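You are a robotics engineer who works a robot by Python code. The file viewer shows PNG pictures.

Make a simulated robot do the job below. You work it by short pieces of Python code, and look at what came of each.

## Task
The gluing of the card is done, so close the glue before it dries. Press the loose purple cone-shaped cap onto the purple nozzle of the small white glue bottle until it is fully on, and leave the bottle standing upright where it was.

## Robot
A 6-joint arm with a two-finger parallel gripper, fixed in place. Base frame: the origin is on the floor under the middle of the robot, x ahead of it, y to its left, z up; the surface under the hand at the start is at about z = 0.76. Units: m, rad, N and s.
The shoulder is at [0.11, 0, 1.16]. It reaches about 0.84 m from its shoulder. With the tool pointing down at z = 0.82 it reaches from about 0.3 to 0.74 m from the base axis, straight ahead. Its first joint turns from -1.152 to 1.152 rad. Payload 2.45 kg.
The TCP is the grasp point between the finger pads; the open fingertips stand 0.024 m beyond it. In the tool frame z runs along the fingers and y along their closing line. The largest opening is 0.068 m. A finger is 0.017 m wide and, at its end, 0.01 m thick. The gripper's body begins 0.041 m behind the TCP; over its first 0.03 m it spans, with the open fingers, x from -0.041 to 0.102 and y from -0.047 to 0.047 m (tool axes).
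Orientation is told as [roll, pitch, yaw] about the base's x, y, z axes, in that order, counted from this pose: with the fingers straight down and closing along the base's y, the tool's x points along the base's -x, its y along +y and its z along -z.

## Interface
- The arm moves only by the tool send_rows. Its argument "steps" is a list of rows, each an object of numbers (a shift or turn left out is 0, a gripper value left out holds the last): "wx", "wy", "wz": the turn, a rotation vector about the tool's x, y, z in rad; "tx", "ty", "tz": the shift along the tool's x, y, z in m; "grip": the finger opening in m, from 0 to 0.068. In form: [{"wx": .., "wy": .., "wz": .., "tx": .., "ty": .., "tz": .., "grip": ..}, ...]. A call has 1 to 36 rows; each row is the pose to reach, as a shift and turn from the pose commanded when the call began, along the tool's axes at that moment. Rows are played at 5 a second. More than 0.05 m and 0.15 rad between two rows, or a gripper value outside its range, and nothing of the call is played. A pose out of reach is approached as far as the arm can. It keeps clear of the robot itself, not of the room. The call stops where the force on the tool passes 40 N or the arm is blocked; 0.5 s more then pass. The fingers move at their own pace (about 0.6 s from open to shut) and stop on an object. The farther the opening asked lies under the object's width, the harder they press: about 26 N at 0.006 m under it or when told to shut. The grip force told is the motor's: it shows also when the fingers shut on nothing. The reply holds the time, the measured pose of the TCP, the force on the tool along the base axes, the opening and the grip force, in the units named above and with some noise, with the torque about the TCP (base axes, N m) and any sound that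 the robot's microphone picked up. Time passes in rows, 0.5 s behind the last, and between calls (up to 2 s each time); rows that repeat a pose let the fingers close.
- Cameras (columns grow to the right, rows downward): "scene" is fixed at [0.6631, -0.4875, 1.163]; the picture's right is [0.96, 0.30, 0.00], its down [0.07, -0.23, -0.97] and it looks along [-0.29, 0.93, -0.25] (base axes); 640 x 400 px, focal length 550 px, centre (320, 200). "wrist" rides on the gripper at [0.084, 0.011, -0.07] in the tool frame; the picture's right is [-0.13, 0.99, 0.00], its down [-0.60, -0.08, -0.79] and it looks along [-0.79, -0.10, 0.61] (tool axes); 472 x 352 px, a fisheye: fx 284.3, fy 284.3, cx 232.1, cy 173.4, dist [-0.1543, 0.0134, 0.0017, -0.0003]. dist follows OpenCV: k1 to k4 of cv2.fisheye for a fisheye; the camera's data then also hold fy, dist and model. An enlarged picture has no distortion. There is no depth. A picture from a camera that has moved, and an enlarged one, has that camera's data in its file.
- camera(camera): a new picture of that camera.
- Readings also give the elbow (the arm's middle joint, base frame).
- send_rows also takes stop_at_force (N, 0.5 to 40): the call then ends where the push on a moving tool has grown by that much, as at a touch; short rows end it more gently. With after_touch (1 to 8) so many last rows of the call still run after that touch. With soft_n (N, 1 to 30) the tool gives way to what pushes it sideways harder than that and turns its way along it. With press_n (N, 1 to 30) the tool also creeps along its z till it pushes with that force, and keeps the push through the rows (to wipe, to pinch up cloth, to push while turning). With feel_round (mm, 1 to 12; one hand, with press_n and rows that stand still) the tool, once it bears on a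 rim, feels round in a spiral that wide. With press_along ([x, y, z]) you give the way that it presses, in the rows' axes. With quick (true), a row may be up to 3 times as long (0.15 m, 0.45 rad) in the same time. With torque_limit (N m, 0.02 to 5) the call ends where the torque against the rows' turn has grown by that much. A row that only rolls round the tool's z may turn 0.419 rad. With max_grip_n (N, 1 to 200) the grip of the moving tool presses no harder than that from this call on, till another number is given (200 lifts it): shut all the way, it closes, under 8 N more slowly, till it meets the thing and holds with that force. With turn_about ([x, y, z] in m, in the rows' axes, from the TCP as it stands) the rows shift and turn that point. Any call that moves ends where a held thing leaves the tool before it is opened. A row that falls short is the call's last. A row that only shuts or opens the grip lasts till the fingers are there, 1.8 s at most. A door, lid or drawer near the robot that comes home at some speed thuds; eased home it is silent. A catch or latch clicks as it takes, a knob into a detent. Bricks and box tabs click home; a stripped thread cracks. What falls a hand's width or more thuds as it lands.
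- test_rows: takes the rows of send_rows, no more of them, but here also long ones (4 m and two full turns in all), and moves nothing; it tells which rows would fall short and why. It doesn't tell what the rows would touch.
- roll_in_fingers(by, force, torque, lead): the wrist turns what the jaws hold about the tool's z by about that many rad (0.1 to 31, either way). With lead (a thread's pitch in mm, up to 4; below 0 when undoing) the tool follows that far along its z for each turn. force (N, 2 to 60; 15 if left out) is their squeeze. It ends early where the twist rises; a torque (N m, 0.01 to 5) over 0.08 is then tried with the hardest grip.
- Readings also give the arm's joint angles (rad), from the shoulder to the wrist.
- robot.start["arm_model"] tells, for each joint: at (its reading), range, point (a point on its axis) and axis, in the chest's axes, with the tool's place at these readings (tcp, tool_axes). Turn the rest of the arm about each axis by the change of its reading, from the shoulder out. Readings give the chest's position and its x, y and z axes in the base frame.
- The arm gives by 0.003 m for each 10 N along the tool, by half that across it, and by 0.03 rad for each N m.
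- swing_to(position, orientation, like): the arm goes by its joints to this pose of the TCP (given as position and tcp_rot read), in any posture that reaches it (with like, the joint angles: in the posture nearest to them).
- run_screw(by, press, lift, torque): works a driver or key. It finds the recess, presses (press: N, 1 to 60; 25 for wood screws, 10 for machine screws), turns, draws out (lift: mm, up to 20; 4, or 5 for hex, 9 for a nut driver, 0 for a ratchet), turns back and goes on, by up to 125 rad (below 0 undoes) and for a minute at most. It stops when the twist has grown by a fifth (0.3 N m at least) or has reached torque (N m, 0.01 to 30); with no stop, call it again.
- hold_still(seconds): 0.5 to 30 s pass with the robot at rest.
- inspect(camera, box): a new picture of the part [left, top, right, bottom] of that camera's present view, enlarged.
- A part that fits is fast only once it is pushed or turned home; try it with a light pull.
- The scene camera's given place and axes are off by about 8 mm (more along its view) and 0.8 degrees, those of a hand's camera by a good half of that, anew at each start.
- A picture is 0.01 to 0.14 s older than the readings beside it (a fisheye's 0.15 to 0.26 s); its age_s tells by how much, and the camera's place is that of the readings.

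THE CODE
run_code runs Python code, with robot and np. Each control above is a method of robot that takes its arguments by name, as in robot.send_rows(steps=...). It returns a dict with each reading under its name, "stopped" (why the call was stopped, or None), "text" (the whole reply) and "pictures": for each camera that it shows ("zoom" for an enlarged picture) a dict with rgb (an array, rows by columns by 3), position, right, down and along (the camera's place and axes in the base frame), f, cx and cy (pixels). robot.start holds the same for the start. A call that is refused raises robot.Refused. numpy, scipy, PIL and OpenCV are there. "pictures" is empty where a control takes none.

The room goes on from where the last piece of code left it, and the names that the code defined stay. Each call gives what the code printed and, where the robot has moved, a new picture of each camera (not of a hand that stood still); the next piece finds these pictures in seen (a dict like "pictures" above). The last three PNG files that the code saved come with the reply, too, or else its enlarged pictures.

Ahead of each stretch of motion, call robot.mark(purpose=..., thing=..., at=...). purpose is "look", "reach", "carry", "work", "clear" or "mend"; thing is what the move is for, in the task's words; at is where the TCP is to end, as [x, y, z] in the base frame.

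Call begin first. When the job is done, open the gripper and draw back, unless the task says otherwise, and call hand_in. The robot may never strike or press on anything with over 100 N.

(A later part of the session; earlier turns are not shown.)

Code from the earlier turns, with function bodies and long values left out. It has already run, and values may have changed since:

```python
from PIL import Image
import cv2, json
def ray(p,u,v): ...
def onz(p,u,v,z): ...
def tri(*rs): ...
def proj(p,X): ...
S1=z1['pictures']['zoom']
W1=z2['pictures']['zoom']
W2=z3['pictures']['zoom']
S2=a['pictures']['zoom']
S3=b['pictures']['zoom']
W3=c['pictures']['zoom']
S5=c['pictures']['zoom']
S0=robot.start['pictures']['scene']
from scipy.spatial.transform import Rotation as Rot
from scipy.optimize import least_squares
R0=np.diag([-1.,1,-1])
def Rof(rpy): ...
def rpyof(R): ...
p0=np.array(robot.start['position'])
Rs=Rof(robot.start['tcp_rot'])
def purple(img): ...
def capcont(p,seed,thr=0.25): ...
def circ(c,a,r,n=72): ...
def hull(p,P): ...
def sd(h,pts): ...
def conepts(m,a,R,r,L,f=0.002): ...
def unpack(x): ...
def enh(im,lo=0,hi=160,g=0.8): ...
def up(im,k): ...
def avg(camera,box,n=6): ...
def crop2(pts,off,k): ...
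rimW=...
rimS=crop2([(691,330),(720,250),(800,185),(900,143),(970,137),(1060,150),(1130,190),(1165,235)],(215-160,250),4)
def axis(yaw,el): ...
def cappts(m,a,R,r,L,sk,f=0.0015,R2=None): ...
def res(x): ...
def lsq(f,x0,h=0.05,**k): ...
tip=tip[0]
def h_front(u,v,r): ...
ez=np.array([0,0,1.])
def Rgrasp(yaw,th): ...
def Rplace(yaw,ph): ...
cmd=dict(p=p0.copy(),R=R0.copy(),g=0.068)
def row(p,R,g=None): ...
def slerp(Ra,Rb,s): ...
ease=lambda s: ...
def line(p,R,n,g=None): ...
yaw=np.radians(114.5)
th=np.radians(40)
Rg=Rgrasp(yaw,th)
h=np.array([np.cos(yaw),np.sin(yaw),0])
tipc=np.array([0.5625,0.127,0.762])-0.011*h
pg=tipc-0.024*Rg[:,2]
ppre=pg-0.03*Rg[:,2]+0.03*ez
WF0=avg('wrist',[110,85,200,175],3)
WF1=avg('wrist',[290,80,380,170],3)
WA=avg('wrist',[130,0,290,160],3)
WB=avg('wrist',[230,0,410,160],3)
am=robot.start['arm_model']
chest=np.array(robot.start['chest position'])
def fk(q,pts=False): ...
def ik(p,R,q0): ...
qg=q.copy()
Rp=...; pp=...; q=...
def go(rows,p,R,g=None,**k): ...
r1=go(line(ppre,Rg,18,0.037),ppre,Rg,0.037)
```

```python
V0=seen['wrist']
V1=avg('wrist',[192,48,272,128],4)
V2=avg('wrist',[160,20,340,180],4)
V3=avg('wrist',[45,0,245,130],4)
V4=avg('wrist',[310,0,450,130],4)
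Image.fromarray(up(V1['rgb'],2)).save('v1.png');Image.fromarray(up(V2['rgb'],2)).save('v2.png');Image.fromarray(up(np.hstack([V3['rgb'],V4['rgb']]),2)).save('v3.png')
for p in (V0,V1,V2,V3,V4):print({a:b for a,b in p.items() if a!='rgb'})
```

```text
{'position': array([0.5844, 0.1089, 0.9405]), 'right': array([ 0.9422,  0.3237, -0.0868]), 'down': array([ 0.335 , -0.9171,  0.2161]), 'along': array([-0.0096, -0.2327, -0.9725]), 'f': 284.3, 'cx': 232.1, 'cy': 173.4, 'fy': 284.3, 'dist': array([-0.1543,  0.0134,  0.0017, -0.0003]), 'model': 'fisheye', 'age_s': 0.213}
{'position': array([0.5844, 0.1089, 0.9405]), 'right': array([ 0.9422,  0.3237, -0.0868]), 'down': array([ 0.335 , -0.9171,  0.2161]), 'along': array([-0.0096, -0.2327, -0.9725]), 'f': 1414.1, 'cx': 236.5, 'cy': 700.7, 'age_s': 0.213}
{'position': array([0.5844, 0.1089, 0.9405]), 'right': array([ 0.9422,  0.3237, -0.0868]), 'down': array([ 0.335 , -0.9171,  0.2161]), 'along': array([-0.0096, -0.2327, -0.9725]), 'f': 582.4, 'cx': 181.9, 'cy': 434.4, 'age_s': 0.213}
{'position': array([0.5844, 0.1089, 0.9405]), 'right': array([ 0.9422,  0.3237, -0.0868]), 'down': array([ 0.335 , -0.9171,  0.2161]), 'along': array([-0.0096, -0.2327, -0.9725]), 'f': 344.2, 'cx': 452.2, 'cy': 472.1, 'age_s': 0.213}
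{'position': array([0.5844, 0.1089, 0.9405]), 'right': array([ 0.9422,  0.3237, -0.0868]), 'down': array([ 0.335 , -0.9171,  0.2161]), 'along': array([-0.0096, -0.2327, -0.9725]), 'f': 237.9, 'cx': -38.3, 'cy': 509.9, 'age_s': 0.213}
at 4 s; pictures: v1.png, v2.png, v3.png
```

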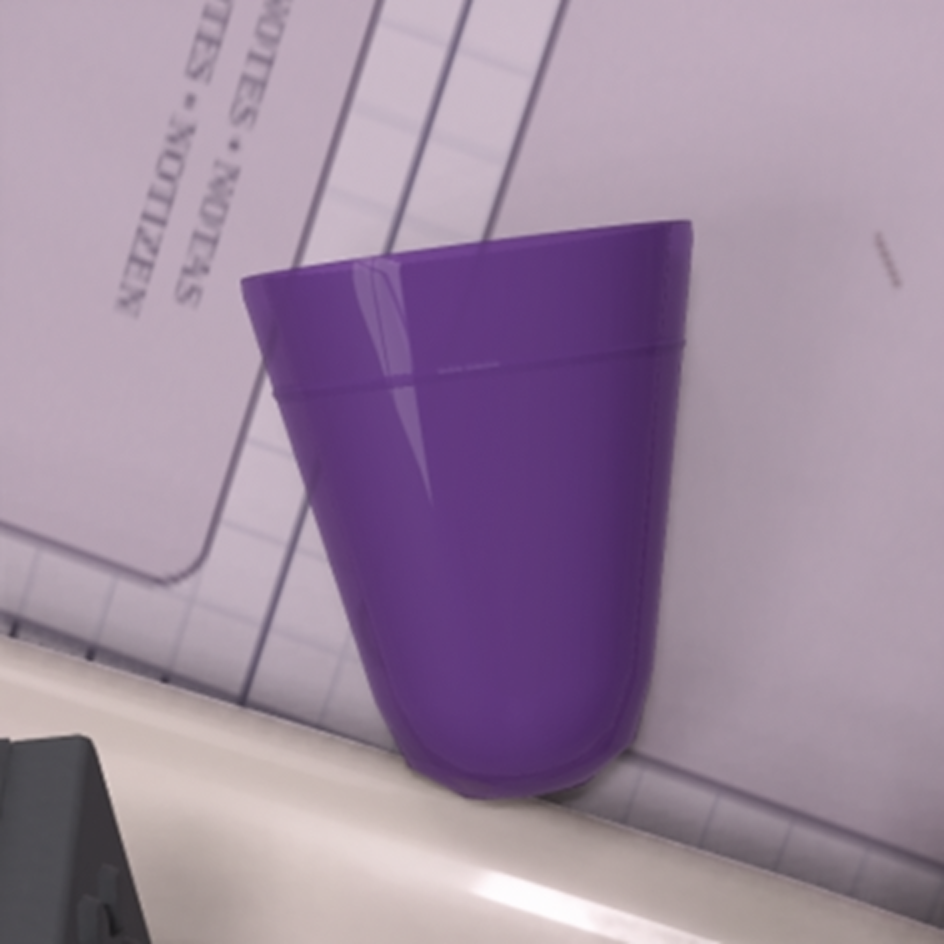

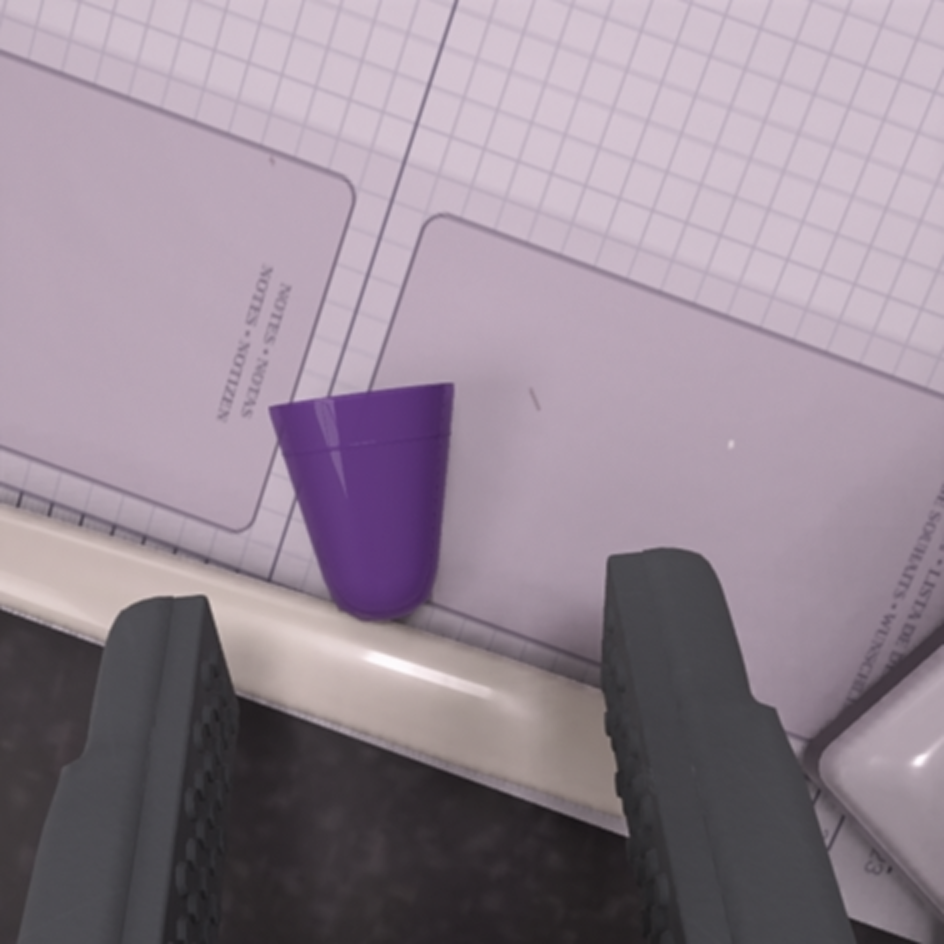

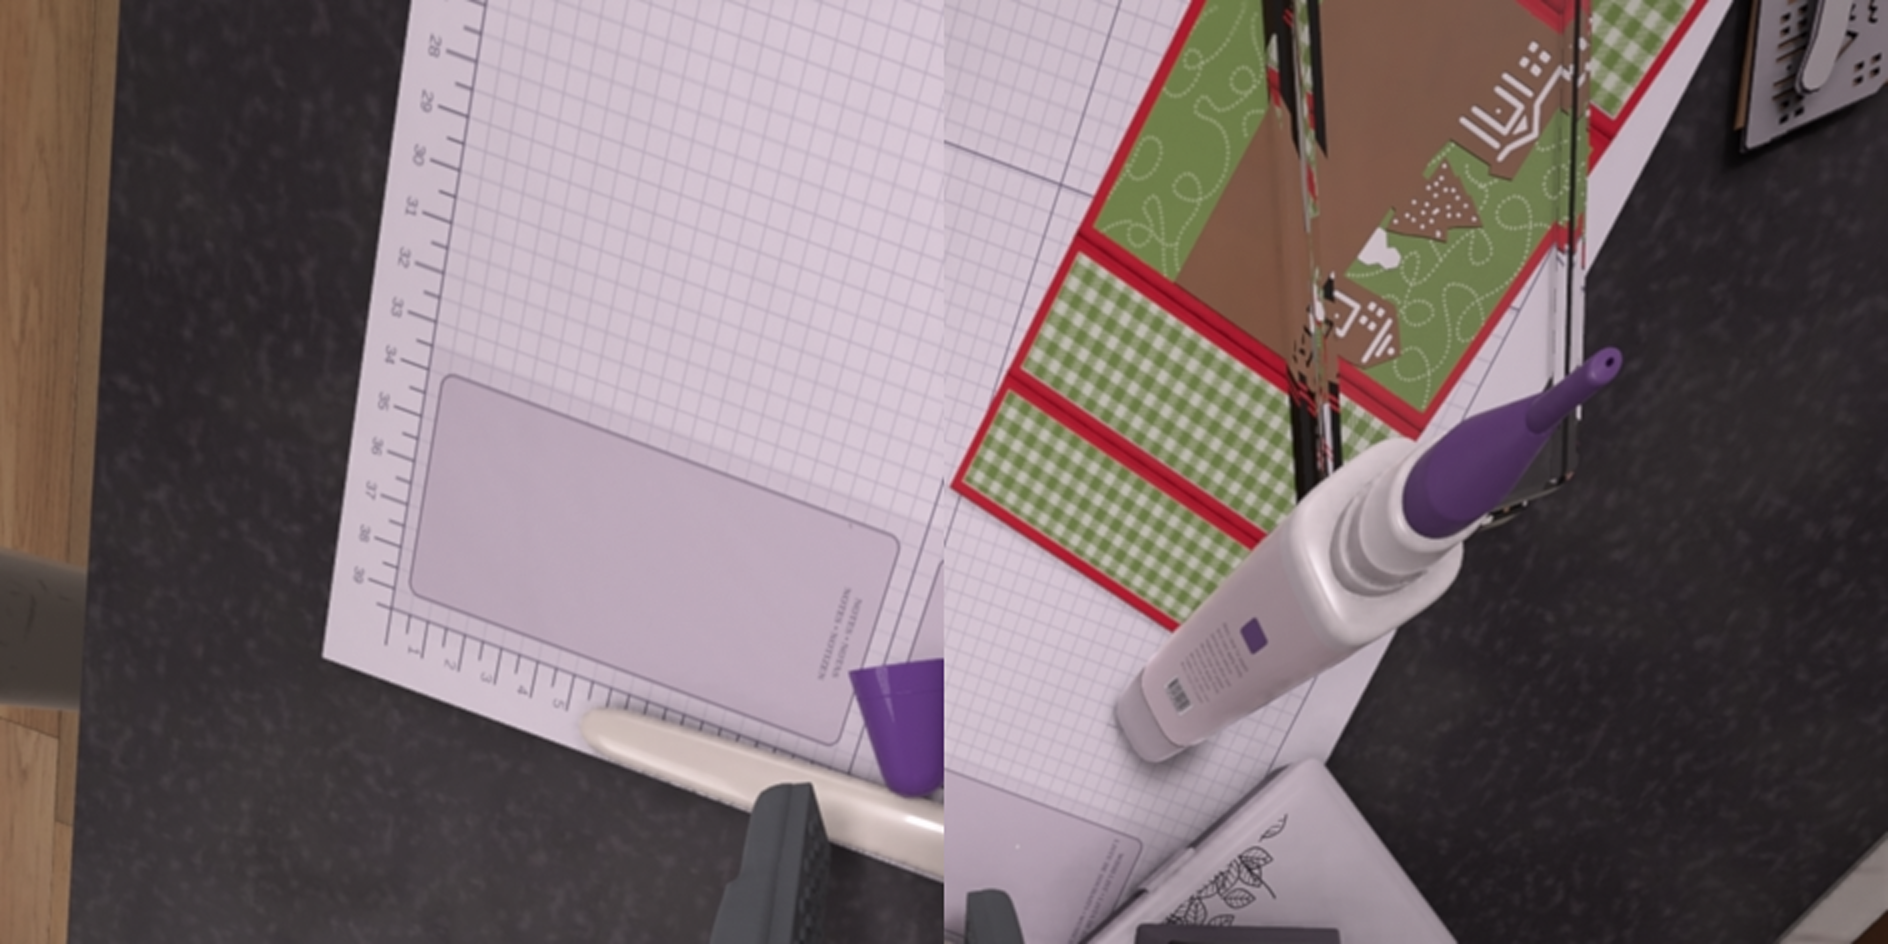

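```python
p1=np.array(r1['position']);R1=Rof(r1['tcp_rot'])
print(R1.T@(V0['position']-p1),R1.T@V0['right'],R1.T@V0['down'],R1.T@V0['along'])
H=lambda u,v:tuple(crop2([(u,v)],(0,0),2)[0])
def corr(p,c):
    M=np.stack([p['right'],p['down'],p['along']],1);q=dict(p)
    q['position']=p['position']+M@c[:3]/1000
    M2=M@Rot.from_rotvec(np.radians(c[3:6])).as_matrix()
    q['right'],q['down'],q['along']=M2.T;return q
isS=lambda p:abs(p['position'][1]+0.4875)<1e-3
obs={ 'white':(0,[(W2,(376,395)),(V2,H(731,443)),(S3,(546.5,378.5))]),
 'scr':(0,[(W2,(339,305)),(V1,H(888,260)),(S3,(404,364.5))]),
 'speck':(0,[(W2,(366.5,129.5)),(V2,H(272,161)),(S3,(201.5,283))]),
 'matc':(0,[(WA,(50,62)),(V3,H(322,657)),(S0,(264,395))]),
 'cross':(0,[(WA,(444,259)),(V4,H(1062-944,184)),(S1,(181,123))]),
 'card1':(0.6,[(W1,(383,71)),(V4,H(951-944,487)),(S3,(327,120))]),
 'card2':(0.6,[(W3,(289,163)),(S1,(453,289))]),
 'card3':(0.6,[(WF1,(801-472,67)),(S2,(184,28))]),
 'matf':(0,[(WB,(886-472,90)),(S0,(350,272))]),
 'tip':(None,[(W3,(215,387)),(V4,H(1610-944,361)),(S2,tuple(crop2([(398,71)],(230,35),4)[0]))])}
fo=[(WF0,(303,180),p0,Rs,1,-1,.0679),(WF1,(139,163),p0,Rs,1,1,.0679),(WF0,(349,290),p0,Rs,-1,-1,.0679),(WF1,(118,270),p0,Rs,-1,1,.0679),
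    (V2,H(206,596),p1,R1,1,-1,.0391),(V2,H(609,557),p1,R1,1,1,.0391),(V2,H(238,700),p1,R1,-1,-1,.0391),(V2,H(601,668),p1,R1,-1,1,.0391),
    (S5,crop2([(609,256)],(180,250),4)[0],p0,Rs,1,1,.0679),(S5,crop2([(875,266)],(180,250),4)[0],p0,Rs,-1,1,.0679),(S5,crop2([(460,432)],(180,250),4)[0],p0,Rs,-1,-1,.0679)]
names=list(obs)
def ba(x,usef=1,verbose=False):
    cw,cs,zm,hw,dw=x[:6],x[6:12],x[12],x[13],x[14];out=[cw/[3,3,3,.3,.3,.3],cs/[5,5,8,.5,.5,.5],[(hw-8)/1,dw/1]]
    for i,n in enumerate(names):
        X=x[15+3*i:18+3*i];dz,ob=obs[n]
        if dz is not None: out.append([(X[2]-zm-dz)/0.2])
        for p,uv in ob:
            e=proj(corr(p,cs if isS(p) else cw),X/1000)[0]-uv;out.append(e/np.hypot(0.7,p['f']*0.0008))
            if verbose:print(n,e)
    for p,uv,pp,RR,sx,sy,w in fo:
        e=proj(corr(p,cs if isS(p) else cw),pp+RR@np.array([sx*hw/1000,sy*(w/2+dw/1000),0.024]))[0]-uv
        out.append(usef*e/(2 if isS(p) else p['f']*0.003))
        if verbose:print('f',e)
    return np.concatenate(out)
x0=np.r_[np.zeros(12),755,8,0,np.concatenate([tri(*[ray(p,*uv) for p,uv in obs[n][1]])[0]*1000 for n in names])]
for u in (0,1):
    s=lsq(lambda x:ba(x,u),x0,h=0.01,loss='soft_l1');sg=np.sqrt(np.diag(np.linalg.inv(s.jac.T@s.jac)))
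    print(u,s.x[:15],'\n sd',sg[:15],'\n tip',s.x[-3:],sg[-3:],s.cost)
ba(s.x,1,True);cw=s.x[:6].copy();cs=s.x[6:12].copy();zm=s.x[12]/1000;tip=s.x[-3:]/1000;xba=s.x.copy()
```

```text
[ 0.0846  0.0117 -0.0689] [-0.1304  0.9915 -0.0004] [-0.6045 -0.0798 -0.7926] [-0.7859 -0.103   0.6097]
0 [ -2.2894  -0.0737   0.7043  -0.0958   0.5036  -0.0625  -0.0396  -0.5736
  16.9546   0.2476   0.0752   0.4649 758.3518   8.       0.    ] 
 sd [2.3368 1.9541 2.2133 0.1768 0.2457 0.2085 3.3224 3.1467 4.0438 0.1795
 0.252  0.2615 2.6296 1.     1.    ] 
 tip [637.79   193.9844 862.4809] [1.9734 1.9481 2.5407] 10.318574366764079
1 [ -7.4166   2.0509  -0.1283   0.2149   0.7308  -0.1055  -3.209    0.7898
  21.7571   0.3731   0.0018   0.2499 762.0112   8.2185   1.0959] 
 sd [0.3518 0.7384 0.9615 0.1202 0.1282 0.1856 3.0558 2.3501 1.5499 0.1747
 0.2365 0.0944 0.8645 0.2746 0.272 ] 
 tip [633.5339 190.897  865.0675] [0.5605 0.8329 0.9705] 44.27661803765906
white [-0.3509 -0.4878]
white [0.2607 0.0449]
white [-0.7504 -0.5958]
scr [-0.1669 -0.1084]
scr [0.1249 0.0533]
scr [-0.5237 -0.9551]
speck [ 0.642  -0.0885]
speck [-0.0714  0.2438]
speck [-0.0671 -1.0895]
matc [ 1.2105 -0.2263]
matc [-0.068   0.4507]
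matc [-0.4563  0.391 ]
cross [-1.0927 -2.6004]
cross [ 0.3273 -0.053 ]
cross [ 0.9409 -1.5967]
card1 [-0.0427  0.2268]
card1 [-0.1696  0.0256]
card1 [ 0.2575 -1.6715]
card2 [0.1234 0.1111]
card2 [-0.2077  0.3495]
card3 [ 0.1985 -0.0227]
card3 [0.0648 3.9952]
matf [-0.0276  0.0156]
matf [-0.094  -0.3995]
tip [-0.6278  0.8723]
tip [-0.1983 -0.2724]
tip [2.8277 2.6687]
f [ -1.3661 -11.7877]
f [ -5.4731 -14.9132]
f [-0.5272 -4.8152]
f [-4.1222 -7.9903]
f [0.353  8.0191]
f [1.5802 7.2105]
f [ 0.5875 12.2545]
f [ 2.0359 11.5928]
f [0.1347 0.0825]
f [-0.5916 -0.0034]
f [-0.113   0.4768]
at 4 s; pictures: none, as the robot has not moved
```

```python
Ct=np.array([0.084,0.011,-0.07])
Mt=Rot.from_matrix(np.array([[-0.1296,0.9916,0],[-0.6046,-0.0796,-0.7925],[-0.786,-0.1022,0.6098]]).T).as_matrix()
def wcam(p,pose,c,e=np.zeros(6)):
    pp,RR=pose;pp=pp+e[:3]/1000;RR=Rot.from_rotvec(np.radians(e[3:])).as_matrix()@RR
    q=dict(p);q['position']=pp+RR@Ct;q['right'],q['down'],q['along']=(RR@Mt).T;return corr(q,c)
poses=[(p0,Rs),(p1,R1)]
which=lambda p:0 if p['position'][2]>1.1 else 1
def ba(x,usef=1,verbose=False):
    cw,cs,zm,hw,dw=x[:6],x[6:12],x[12],x[13],x[14];E=x[15:27].reshape(2,6)
    out=[cw/[4,4,6,.45,.45,.45],cs/[8,8,15,.8,.8,.8],[(hw-8.2)/.5,dw/1],(E/[.5,.5,.5,.15,.15,.15]).ravel()]
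    cam=lambda p:corr(p,cs) if isS(p) else wcam(p,poses[which(p)],cw,E[which(p)])
    for i,n in enumerate(names):
        X=x[27+3*i:30+3*i];dz,ob=obs[n]
        if dz is not None: out.append([(X[2]-zm-dz)/0.2])
        for p,uv in ob:
            e=proj(cam(p),X/1000)[0]-uv;out.append(e/np.hypot(0.6,p['f']*0.0004))
            if verbose:print(n,e)
    for p,uv,pp,RR,sx,sy,w in fo:
        X=pp+RR@np.array([sx*hw/1000,sy*(w/2+dw/1000),0.024])
        e=(proj(corr(p,cs),X+E[0,:3]/1000) if isS(p) else proj(wcam(p,(pp,RR),cw),X))[0]-uv
        out.append(usef*e/(2 if isS(p) else p['f']*0.002))
        if verbose:print('f',e)
    return np.concatenate(out)
x0=np.r_[xba[:15],np.zeros(12),xba[15:]]
for u in (0,1):
    s=lsq(lambda x:ba(x,u),x0,h=0.01,loss='soft_l1',f_scale=2);sg=np.sqrt(np.diag(np.linalg.inv(s.jac.T@s.jac)))
    print(u,s.x[:27],'\n sd',sg[:15],'\n tip',s.x[-3:],sg[-3:],s.cost)
ba(s.x,1,True);cw=s.x[:6].copy();cs=s.x[6:12].copy();zm=s.x[12]/1000;tip=s.x[-3:]/1000;E=s.x[15:27].reshape(2,6).copy();xba2=s.x.copy()
cam=lambda p:corr(p,cs) if isS(p) else wcam(p,poses[which(p)],cw,E[which(p)])
```

```text
0 [ -4.1019   0.158    3.0647  -0.0411   0.5679  -0.0491  -0.7575   2.3683
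  21.4358   0.2545   0.0621   0.5275 757.9366   8.2     -0.      -0.0007
  -0.1039   0.1224  -0.0576   0.0044  -0.0026   0.0084   0.0887  -0.1085
   0.0323  -0.1068  -0.0156] 
 sd [2.8942 2.5717 3.3451 0.1807 0.2226 0.2824 4.4408 3.8238 4.8508 0.1289
 0.3428 0.192  3.9325 0.5    1.    ] 
 tip [635.8285 191.2686 861.2783] [2.6938 2.4396 3.8339] 17.22765601864793
1 [ -6.4308   2.2004   0.0271  -0.0713   0.683   -0.3385  -0.7117  -0.6974
  18.6122   0.2305  -0.1917   0.3245 761.516    7.771    1.0058   0.0876
  -0.109    0.0666  -0.0316   0.0959  -0.0369  -0.0796   0.0926  -0.0649
  -0.0032  -0.1405  -0.0092] 
 sd [0.3846 0.3457 0.6763 0.1472 0.1597 0.1415 2.6093 1.6686 2.0553 0.123
 0.2022 0.1083 0.9076 0.119  0.1715] 
 tip [633.8396 189.7628 864.8884] [0.5989 0.6135 0.7591] 24.445810100864723
white [ 0.2002 -0.5212]
white [0.1719 0.2529]
white [-0.1393 -0.364 ]
scr [ 0.0288 -0.2191]
scr [0.061  0.0852]
scr [-0.0365 -0.4408]
speck [ 0.0147 -0.1438]
speck [-0.0207  0.0722]
speck [ 0.333  -0.3413]
matc [ 0.2224 -0.0026]
matc [-0.0403 -0.0102]
matc [-0.2467  0.7963]
cross [-1.586  -2.5072]
cross [ 0.5386 -0.0833]
cross [ 0.7612 -1.3851]
card1 [-0.3141  0.1097]
card1 [-0.0943 -0.0638]
card1 [ 0.2421 -1.3283]
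card2 [0.134  0.1137]
card2 [-0.1985  0.3477]
card3 [0.3664 0.3107]
card3 [-0.7308  3.1674]
matf [-0.0384 -0.0107]
matf [-0.0005 -0.3454]
tip [-0.0422  1.3865]
tip [-0.3567 -0.3112]
tip [0.482  1.1761]
f [1.5538 0.5625]
f [-2.1874 -0.8921]
f [-0.1526  0.4402]
f [-0.5041 -0.9232]
f [ 0.2475 -0.6962]
f [ 0.3679 -0.6666]
f [-0.4879  1.3032]
f [0.8905 1.2499]
f [ 2.6527 -0.2332]
f [-1.94   -0.5177]
f [-1.7549  0.5471]
at 4 s; pictures: none, as the robot has not moved
```

```python
views=[(cam(V1),capcont(V1,(240,240))),(cam(W2),capcont(W2,(230,270))),(cam(S3),capcont(S3,(300,360)))]
def cappts(m,a,R,tp,L,f,rt):
    # cone of taper tp up to L-f, then dome to flat top radius rt
    r1=R-tp*(L-f)
    return np.vstack([circ(m,a,R),circ(m-a*(L-f),a,r1),circ(m-a*(L-0.35*f),a,r1-0.3*(r1-rt)),circ(m-a*L,a,rt)])
def res(x):
    m=x[:3]/1000;a=axis(*np.radians(x[3:5]));P=cappts(m,a,x[5]/1000,np.tan(np.radians(x[6])),*(x[7:10]/1000))
    o=[np.zeros(2),x[10:12],x[12:14]]
    out=[0.5*sd(hull(p,P),c[::4]+oo) for (p,c),oo in zip(views,o)]
    out+=[sd(hull(views[1][0],circ(m,a,x[5]/1000)),rimW+o[1]),sd(hull(views[2][0],circ(m,a,x[5]/1000)),rimS+o[2]),x[10:14]/1.5]
    return np.concatenate(out)
m0=tri(ray(cam(V1),*H(467,249)),ray(cam(W2),277,254))[0]
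s=lsq(res,np.r_[m0*1000,114,10,12.3,10,30,3,3,0,0,0,0],loss='soft_l1');print(s.x,np.std(s.fun));capx=s.x.copy()
M=capx[:3]/1000;A=axis(*np.radians(capx[3:5]));shape=(capx[5]/1000,np.tan(np.radians(capx[6])),*(capx[7:10]/1000))
print('lowest',cappts(M,A,*shape)[:,2].min())
for uv in [(0,502),(270,582),(600,690),(0,610),(240,697),(620,828)]: print(onz(cam(V2),*H(*uv),zm+0.003))
for uv in [(45,0),(130,200),(230,400),(3,0),(90,230),(170,440)]: print(onz(cam(W2),*uv,zm+0.003))
ims=[]
for (p,c),bx in zip(views,[(60,70,400,410),(165,185,325,345),(215,240,375,400)]):
    k=600/(bx[2]-bx[0]);im=up(p['rgb'][bx[1]:bx[3],bx[0]:bx[2]],k).copy()
    T=lambda q:((q.reshape(-1,2)-bx[:2]+.5)*k).round().astype(int)
    cv2.polylines(im,[T(hull(p,cappts(M,A,*shape)))],True,(0,255,0),1);cv2.polylines(im,[T(proj(p,circ(M,A,shape[0])))],True,(255,255,0),1);ims.append(im)
Image.fromarray(np.hstack(ims)).save('fit.png')
```

```text
[557.1907 125.7262 776.1693 115.7052  10.8131  12.4276  10.5381  29.4569
   6.3319   3.7027  -1.377   11.5785   2.0668 -21.1544] 1.3640664609075561
lowest 0.7638494772040196
[0.5095 0.0957 0.7645]
[0.5516 0.0982 0.7645]
[0.6033 0.0998 0.7645]
[0.5138 0.0804 0.7645]
[0.5526 0.0805 0.7645]
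[0.614  0.0814 0.7645]
[0.4934 0.0901 0.7645]
[0.5426 0.0928 0.7645]
[0.6031 0.1001 0.7645]
[0.4924 0.0809 0.7645]
[0.5493 0.0804 0.7645]
[0.6142 0.08   0.7645]
at 4 s; pictures: fit.png
```

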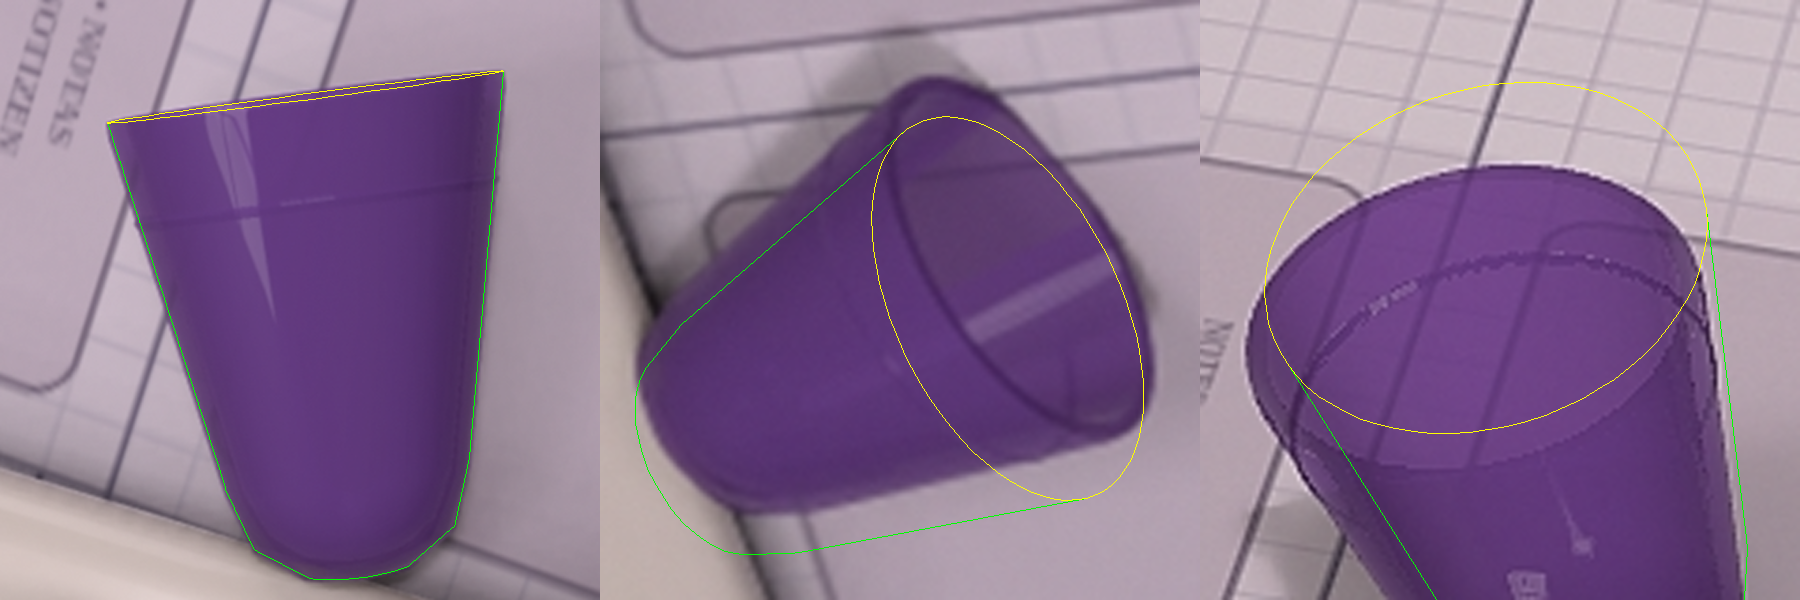

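```python
S3b=avg('scene',[340,333,447,400],2)
c_now=capcont(S3b,(300,360));print(c_now.min(0),c_now.max(0),views[2][1].min(0),views[2][1].max(0))
s=lsq(lambda x:res(np.r_[x,0,0,0,0]),capx[:10],loss='soft_l1');print(s.x,np.std(s.fun));capx=s.x.copy()
M=capx[:3]/1000;A=axis(*np.radians(capx[3:5]));shape=(capx[5]/1000,np.tan(np.radians(capx[6])),*(capx[7:10]/1000))
print('lowest',cappts(M,A,*shape)[:,2].min())
ims=[]
for (p,c),bx in zip(views,[(60,70,400,410),(165,185,325,345),(215,240,375,400)]):
    k=600/(bx[2]-bx[0]);im=up(p['rgb'][bx[1]:bx[3],bx[0]:bx[2]],k).copy()
    T=lambda q:((q.reshape(-1,2)-bx[:2]+.5)*k).round().astype(int)
    cv2.polylines(im,[T(hull(p,cappts(M,A,*shape)))],True,(0,255,0),1);cv2.polylines(im,[T(proj(p,circ(M,A,shape[0])))],True,(255,255,0),1);ims.append(im)
Image.fromarray(np.hstack(ims)).save('fit.png');Image.fromarray(up(enh(S3b['rgb'],0,200,0.6),2)).save('s3b.png')
for sy in (-1,1):
    for sx in (-1,1):
        for yy in (0.0205,0.0295): print(sx,sy*yy,2*proj(cam(S3b),p1+R1@np.array([sx*0.008,sy*yy,0.024])))
```

```text
[228. 284.] [358. 397.] [228. 284.] [358. 397.]
[556.7577 125.9816 771.6339 115.684   12.817   12.5518   9.9719  29.9777
   6.2453   3.8654] 1.359055287245941
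lowest 0.7581989695505996
-1 -0.0205 [[535.2892 536.6387]]
-1 -0.0295 [[443.1834 543.6986]]
1 -0.0205 [[507.3651 372.3653]]
1 -0.0295 [[416.5544 379.0316]]
-1 0.0205 [[950.7384 504.7943]]
-1 0.0295 [[1041.0355  497.873 ]]
1 0.0205 [[917.0319 342.2924]]
1 0.0295 [[1006.085   335.7552]]
at 4 s; pictures: fit.png, s3b.png
```

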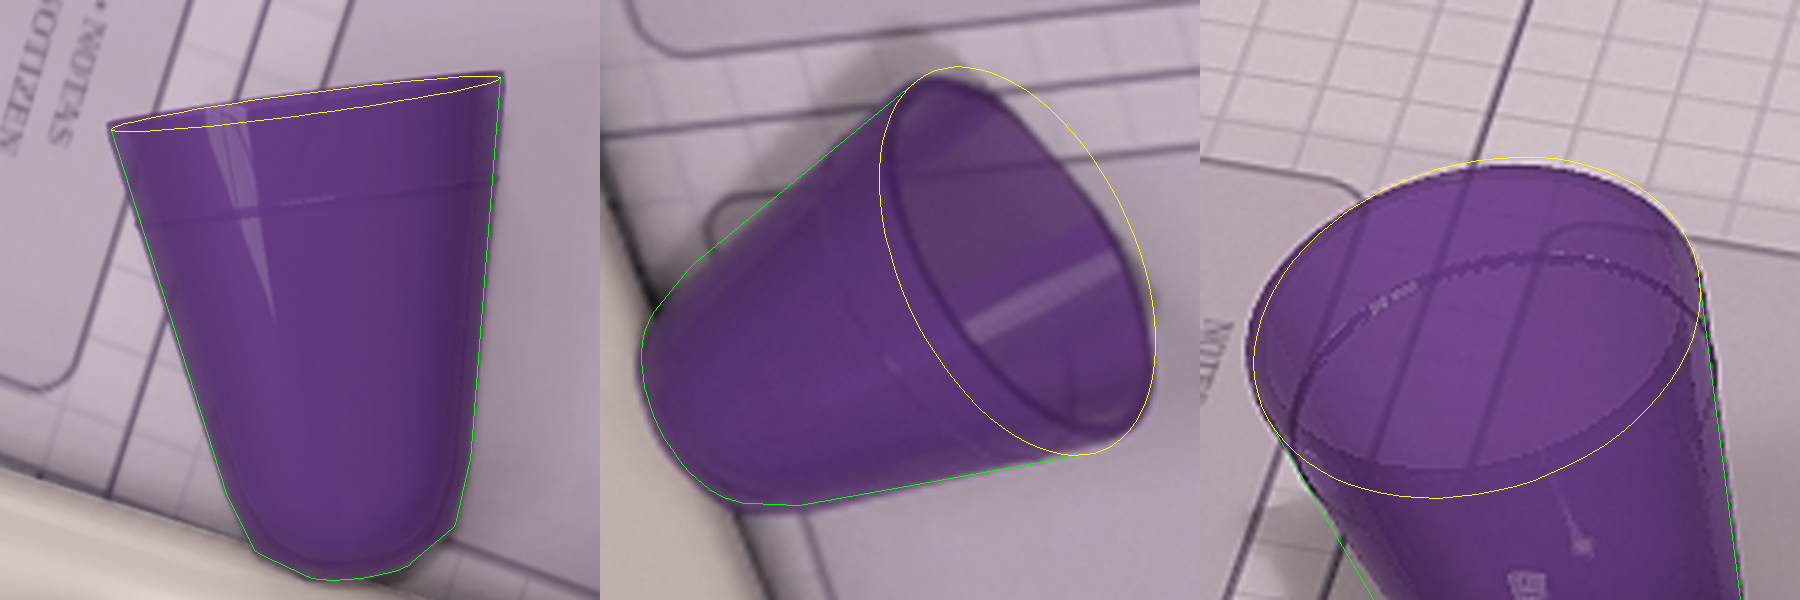

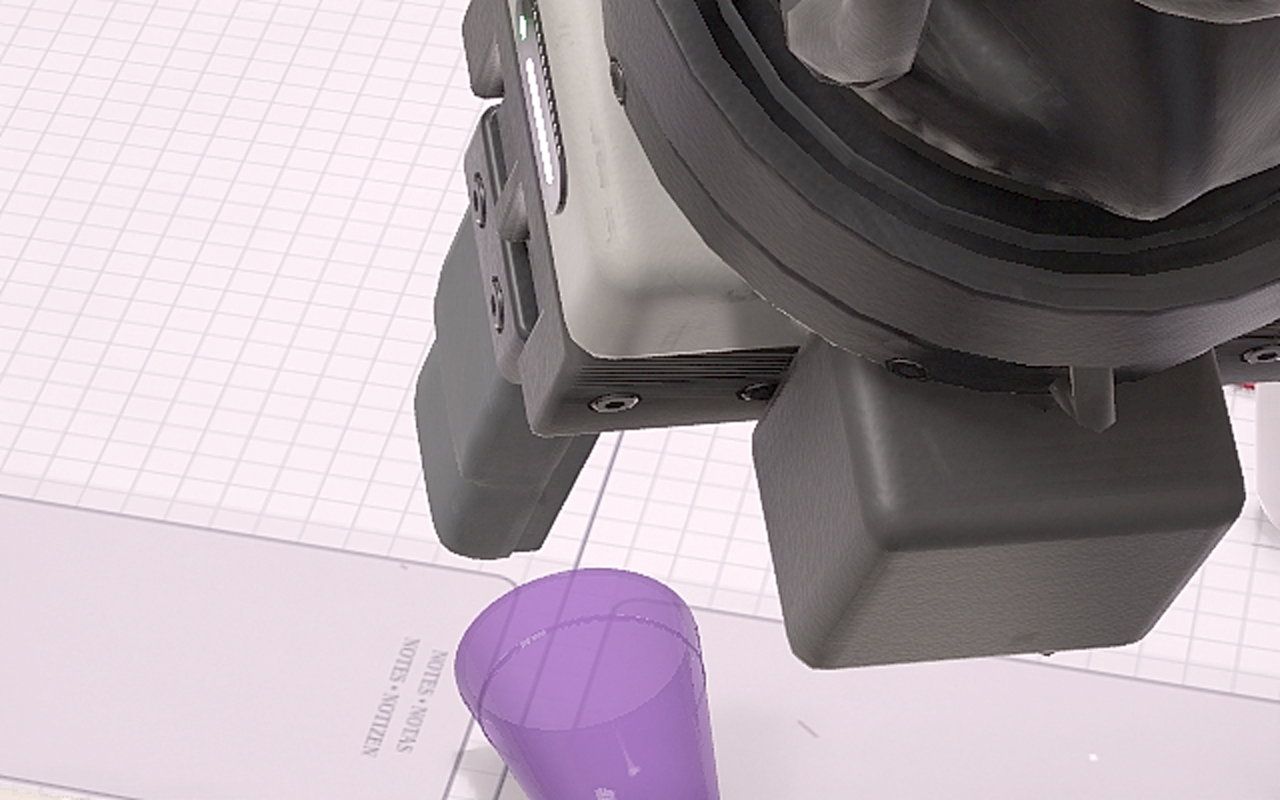

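```python
def frame(yaw,el,roll):
    a=axis(yaw,el);u=np.cross(a,ez);u/=np.linalg.norm(u);v=np.cross(a,u)
    return np.stack([np.cos(roll)*u+np.sin(roll)*v,-np.sin(roll)*u+np.cos(roll)*v,a],1)
tt=np.linspace(0,2*np.pi,72,endpoint=False)
def ell(m,F,ra,rb,d=0): return m-F[:,2]*d+np.outer(ra*np.cos(tt),F[:,0])+np.outer(rb*np.sin(tt),F[:,1])
def ovalpts(m,F,sh):
    ra,rb,ra1,rb1,L,f,k=sh;ra,rb,ra1,rb1,L,f=np.array([ra,rb,ra1,rb1,L,f])/1000;k=k/10
    return np.vstack([ell(m,F,ra,rb),ell(m,F,ra1,rb1,L-f)]+[ell(m,F,ra1*(k+(1-k)*np.cos(t)),rb1*(k+(1-k)*np.cos(t)),L-f+f*np.sin(t)) for t in (0.6,0.9,1.2,np.pi/2)])
def res(x):
    m=x[:3]/1000;F=frame(*np.radians(x[3:6]));P=ovalpts(m,F,x[6:13]);e=ell(m,F,x[6]/1000,x[7]/1000)
    return np.concatenate([0.5*(sd(hull(p,P),c[::4])-0.5) for p,c in views]+[sd(hull(views[1][0],e),rimW),sd(hull(views[2][0],e),rimS)])
s=lsq(res,np.r_[capx[:5],0,12.6,10,8.3,6.6,30,5,4],loss='soft_l1');print(s.x,np.std(s.fun));ov=s.x.copy()
M=ov[:3]/1000;F=frame(*np.radians(ov[3:6]));sh=ov[6:13];print('lowest',ovalpts(M,F,sh)[:,2].min())
def overlay(vs,bxs,m,F,name,extra=None):
    ims=[]
    for p,bx in zip(vs,bxs):
        k=600/(bx[3]-bx[1]);im=up(p['rgb'][bx[1]:bx[3],bx[0]:bx[2]],k).copy()
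        T=lambda q:((q.reshape(-1,2)-bx[:2]+.5)*k).round().astype(int)
        if m is not None:
            cv2.polylines(im,[T(hull(p,ovalpts(m,F,sh)))],True,(0,255,0),1);cv2.polylines(im,[T(proj(p,ell(m,F,sh[0]/1000,sh[1]/1000)))],True,(255,255,0),1)
        for P in extra or []: cv2.polylines(im,[T(proj(p,P))],True,(0,255,255),1)
        ims.append(im)
    Image.fromarray(np.hstack(ims)).save(name)
overlay([v[0] for v in views],[(60,70,400,410),(165,185,325,345),(215,240,375,400)],M,F,'fit.png')
def rrect(c,psi,a,b,r):
    P=np.stack([np.sign(np.cos(tt+.01))*(b/2-r)+r*np.cos(tt+.01),np.sign(np.sin(tt+.01))*(a/2-r)+r*np.sin(tt+.01),0*tt],1)
    return c+P@Rot.from_euler('z',psi).as_matrix().T
def bottle(tip,psi=np.radians(-32)):
    return [circ(tip-ez*d,ez,r) for d,r in [(0,.0017),(.0127,.0066),(.016,.0066),(.021,.0083),(.0255,.009)]]+[rrect(tip-ez*d,psi,0.0255,0.0205,0.005) for d in (0.0305,0.085)]
overlay([cam(S1),cam(W3),cam(V4)],[(320,0,470,340),(140,60,300,400),(70,160,360,400)],None,None,'bot.png',bottle(tip))
```

```text
[556.5607 126.332  772.1414 115.8394  10.6485  -0.7881  12.8934  10.3576
   8.2537   7.4093  30.9264   6.5175   0.6626] 0.47528986148512226
lowest 0.7603500132249496
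at 4 s; pictures: fit.png, bot.png
```

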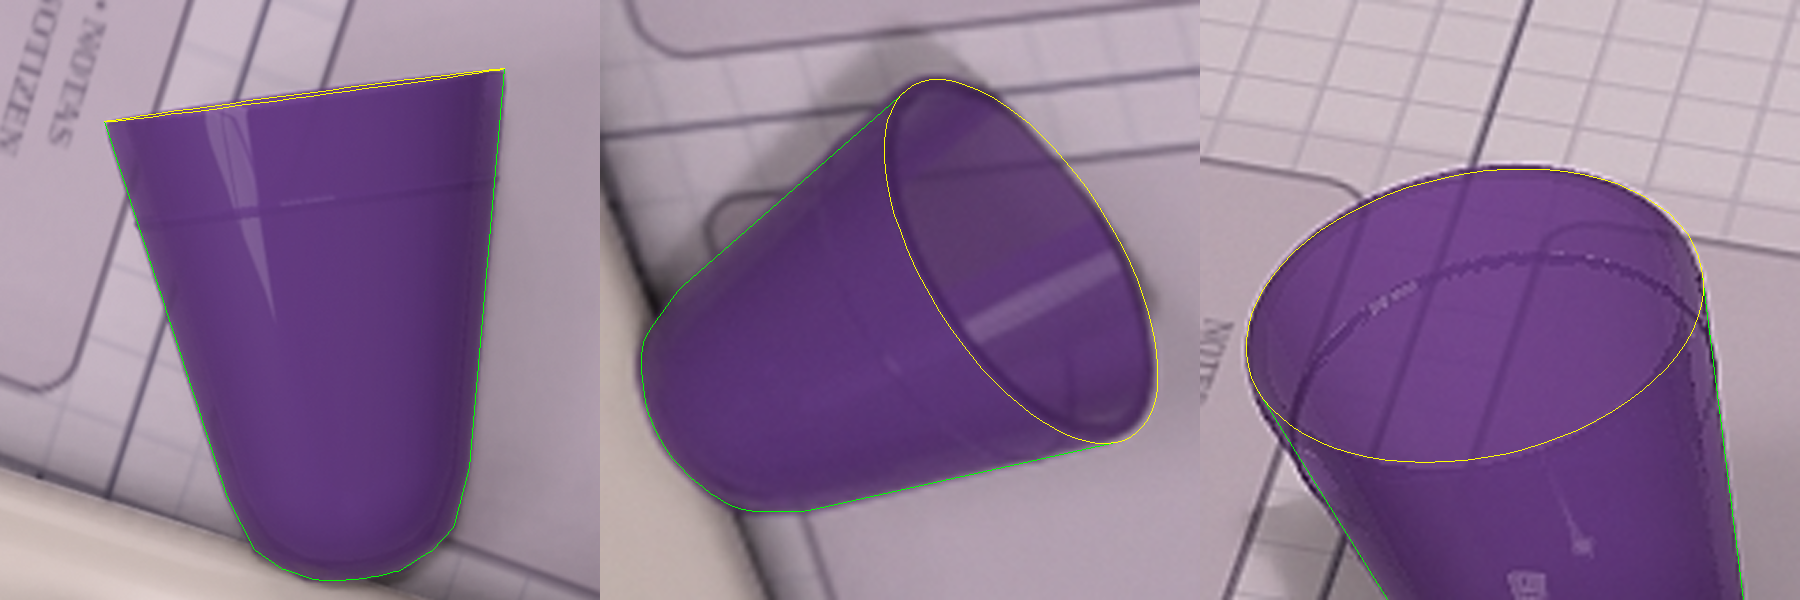

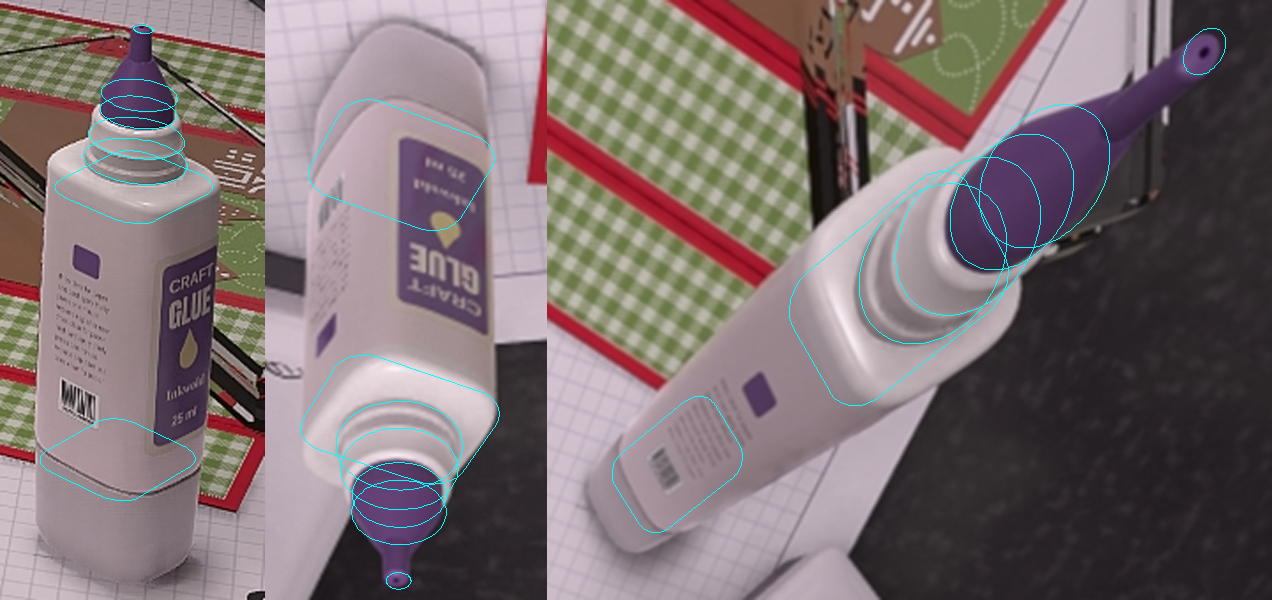

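```python
yaw=np.radians(115.8);th=np.radians(52);h=np.array([np.cos(yaw),np.sin(yaw),0])
Rg=Rgrasp(yaw,th);tipc=M-0.009*h;tipc[2]=0.7717;pg=tipc-0.024*Rg[:,2]
Rp=Rplace(np.radians(-30),np.radians(48.6));pp=tip+0.02*ez-0.024*Rp[:,2]
t=robot.test_rows(steps=[row(pg,Rg),row(pg+0.10*ez,Rg),row(pp+0.02*ez,Rp),row(pp-0.04*ez,Rp)])['text'];print(t)
q=ik(pg,Rg,np.array(r1['joint angles']));print(q,fk(q,True)[[3,5]]);Q=[]
for i in range(1,21):
    q=ik(pg+(pp-pg)*i/20+0.06*ez*np.sin(np.pi*i/20),slerp(Rg,Rp,i/20),q);Q.append(q)
Q=np.array(Q);print(Q[-1],Q[:,5].min(),np.abs(np.diff(Q,axis=0)).max())
if t.startswith('every row'):
    t0=cmd['p']+0.024*cmd['R'][:,2];rows=[];n=12
    for i in range(1,n+1):
        s_=i/n;Ri=slerp(cmd['R'],Rg,ease(s_/0.8));ti=t0+(tipc-t0)*np.array([ease(s_/0.85),ease(s_/0.85),ease(s_)])
        rows.append(row(ti-0.024*Ri[:,2],Ri,0.033))
    robot.mark(purpose='reach',thing='purple cone-shaped cap',at=pg.tolist())
    r2=go(rows,pg,Rg,0.033,stop_at_force=6)
```

```text
every row is in reach
[0.0462 1.4334 0.     1.167  0.8259 1.2297 0.5013] [[ 0.4283 -0.015   1.1748]
 [ 0.6294 -0.0244  0.8955]]
[-0.5949  1.008   0.      1.6303 -1.5238  0.7413  2.4442] 0.4215171339963524 0.22891984968741408
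t: 6.8
position: [0.5697, 0.1029, 0.788]
tcp_rot: [0.007, 0.904, -1.118]
contact_force: [-0.5, -0.7, -0.7]
torque: [-0.02, -0.02, 0.01]
gripper_width: 0.0329
grip_force: 0.1
joint angles: [0.044, 1.428, 0.0, 1.173, 0.831, 1.223, 0.499]
elbow: [0.4283, -0.0119, 1.1777]
joints allow a turn about the tool's z of: [2.443, -3.491]
chest position: [0.1109, -0.0003, 1.1599]
chest axes: [[1.0, 0.0, 0.0], [0.0, 1.0, 0.0], [0.0, 0.0, 1.0]]
cmd [0.5687 0.1012 0.7865] [-0.      0.9076 -1.1205]
at 7 s; pictures: scene, wrist
```

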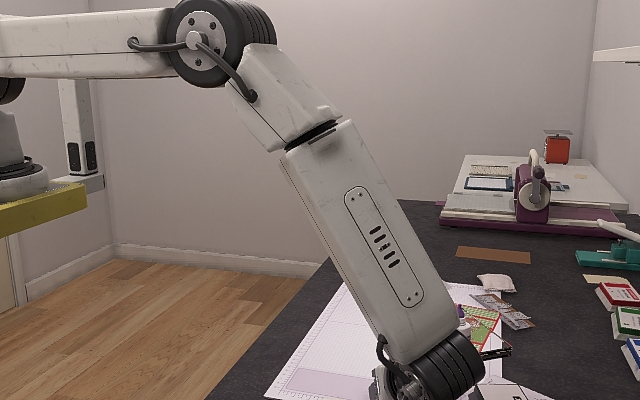

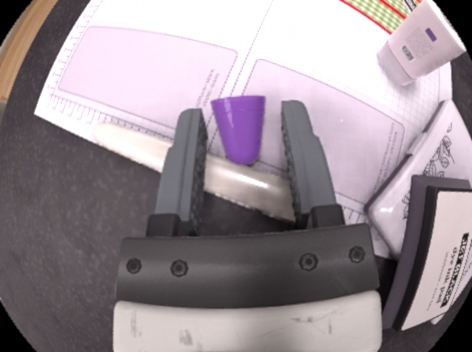

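```python
U0=seen['wrist']
U1=avg('wrist',[190,75,300,185],4);U2=avg('wrist',[160,20,340,180],3)
rr=[robot.camera(camera='wrist') for _ in range(3)]
print(rr[0]['text']);print([r['pictures']['wrist']['position'] for r in rr])
p2=np.array(r2['position']);R2=Rof(r2['tcp_rot']);print(R2.T@(U0['position']-p2))
c1=capcont(U1,(220,220));cu=wcam(U1,(p2,R2),cw)
def res(x): return 0.5*(sd(hull(cu,ovalpts(x[:3]/1000,frame(*np.radians([x[3],x[4],0])),sh)),c1[::3])-0.5)
s=lsq(res,ov[:5],loss='soft_l1');print(s.x,ov[:5],np.std(s.fun))
m=s.x[:3]/1000;Fm=frame(*np.radians([s.x[3],s.x[4],0]))
print('mouth in tool',R2.T@(m-p2),'axis',R2.T@Fm[:,2],'planned',Rg.T@(M-pg),'from reading',R2.T@(M-p2))
for sx in (1,-1): print('corner depth',(m-(p2+R2@[sx*0.0085,0,0.024]))@Fm[:,2])
pads=[np.array([p2+R2@[x,sy*0.0175,z] for x,z in [(.008,.024),(-.008,.024),(-.008,0),(.008,0)]]) for sy in (1,-1)]
overlay([cu,wcam(U2,(p2,R2),cw)],[(0,0,472,472)]*2,m,Fm,'fit.png',pads+[circ(xba2[27+3*i:30+3*i]/1000,ez,0.001) for i in range(3)])
```

```text
taken
[array([0.5796, 0.1055, 0.8968]), array([0.5796, 0.1055, 0.8968]), array([0.5796, 0.1055, 0.8968])]
[ 0.0843  0.0105 -0.0688]
[556.0642 127.517  771.8265 115.8822   8.8848] [556.5607 126.332  772.1414 115.8394  10.6485] 0.26477595736571424
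mouth in tool [ 0.0047 -0.0017  0.0321] axis [ 0.7324 -0.0037  0.6808] planned [ 0.0059 -0.      0.0308] from reading [ 0.0041 -0.0018  0.0309]
corner depth 0.00269911187907586
corner depth 0.015150195304833042
at 7 s; pictures: fit.png
```

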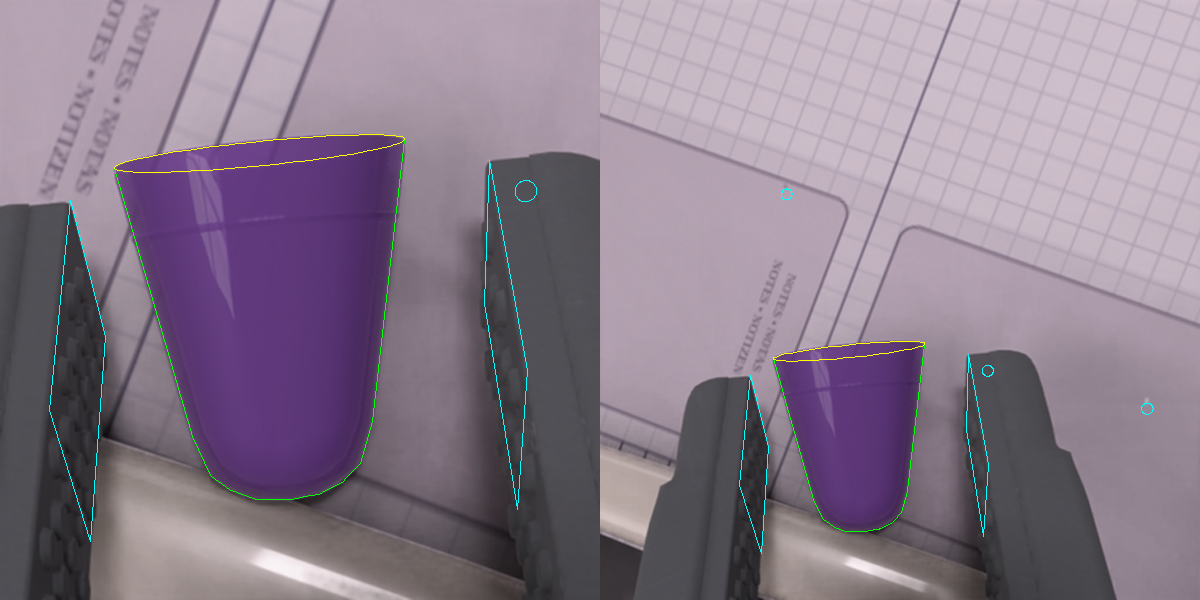

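```python
pg2=pg-0.0016*Rg[:,1]-0.0012*ez
robot.mark(purpose='reach',thing='purple cone-shaped cap',at=pg2.tolist())
r3=go([row(pg2,Rg,0.029),row(pg2,Rg,0.0)],pg2,Rg,0.0,max_grip_n=16)
```

```text
t: 8.0
position: [0.5677, 0.1017, 0.7862]
tcp_rot: [-0.006, 0.905, -1.129]
contact_force: [-0.3, -0.2, -0.3]
torque: [-0.01, -0.02, -0.04]
gripper_width: 0.0209
grip_force: 15.0
joint angles: [0.047, 1.433, 0.0, 1.169, 0.826, 1.227, 0.506]
elbow: [0.4243, -0.0152, 1.1751]
joints allow a turn about the tool's z of: [2.443, -3.491]
chest position: [0.1109, -0.0003, 1.1599]
chest axes: [[1.0, 0.0, 0.0], [0.0, 1.0, 0.0], [0.0, 0.0, 1.0]]
cmd [0.5673 0.1005 0.7853] [-0.      0.9076 -1.1205]
at 8 s; pictures: scene, wrist
```

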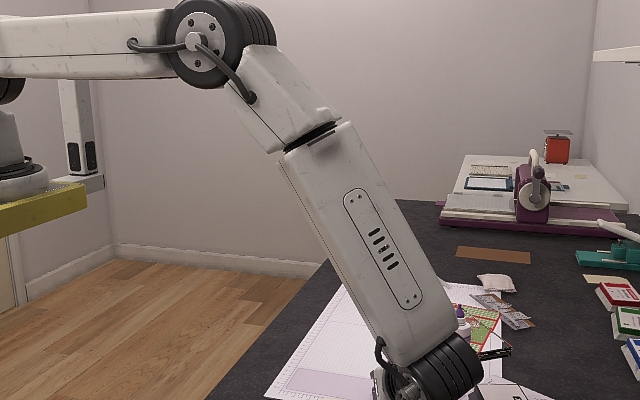

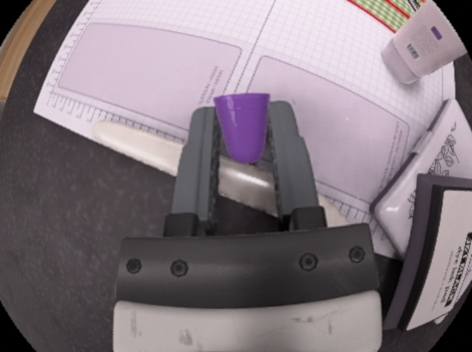

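```python
G1=avg('wrist',[198,80,288,170],4)
def tcam(p): return wcam(p,(np.zeros(3),np.eye(3)),cw)
def Ftool(ph,lat,roll=0):
    a=np.array([np.sin(ph)*np.cos(lat),np.sin(lat),np.cos(ph)*np.cos(lat)]);u=np.array([0,1.,0]);u-=a*(a@u);u/=np.linalg.norm(u);v=np.cross(a,u)
    return np.stack([np.cos(roll)*u+np.sin(roll)*v,-np.sin(roll)*u+np.cos(roll)*v,a],1)
def inhand(p,x0=(5,0,32,48,0),thr=0.25,seed=(236,220)):
    c=capcont(p,seed,thr);cu=tcam(p)
    s=lsq(lambda x:sd(hull(cu,ovalpts(x[:3]/1000,Ftool(*np.radians(x[3:5])),sh)),c[::3])-0.5,x0,loss='soft_l1');print(s.x,np.std(s.fun));return s.x
xh=inhand(G1);mt=xh[:3]/1000;Ft=Ftool(*np.radians(xh[3:5]))
print('corner depth',(mt-[0.0085,0,0.024])@Ft[:,2])
overlay([tcam(G1)],[(0,0,472,472)],mt,Ft,'fit.png');Image.fromarray(up(enh(G1['rgb'],10,190),2)).save('g1.png')
```

```text
[ 6.7318  0.0672 30.9158 46.5074  0.0975] 1.4559522691764712
corner depth 0.0034772056911991393
at 8 s; pictures: fit.png, g1.png
```

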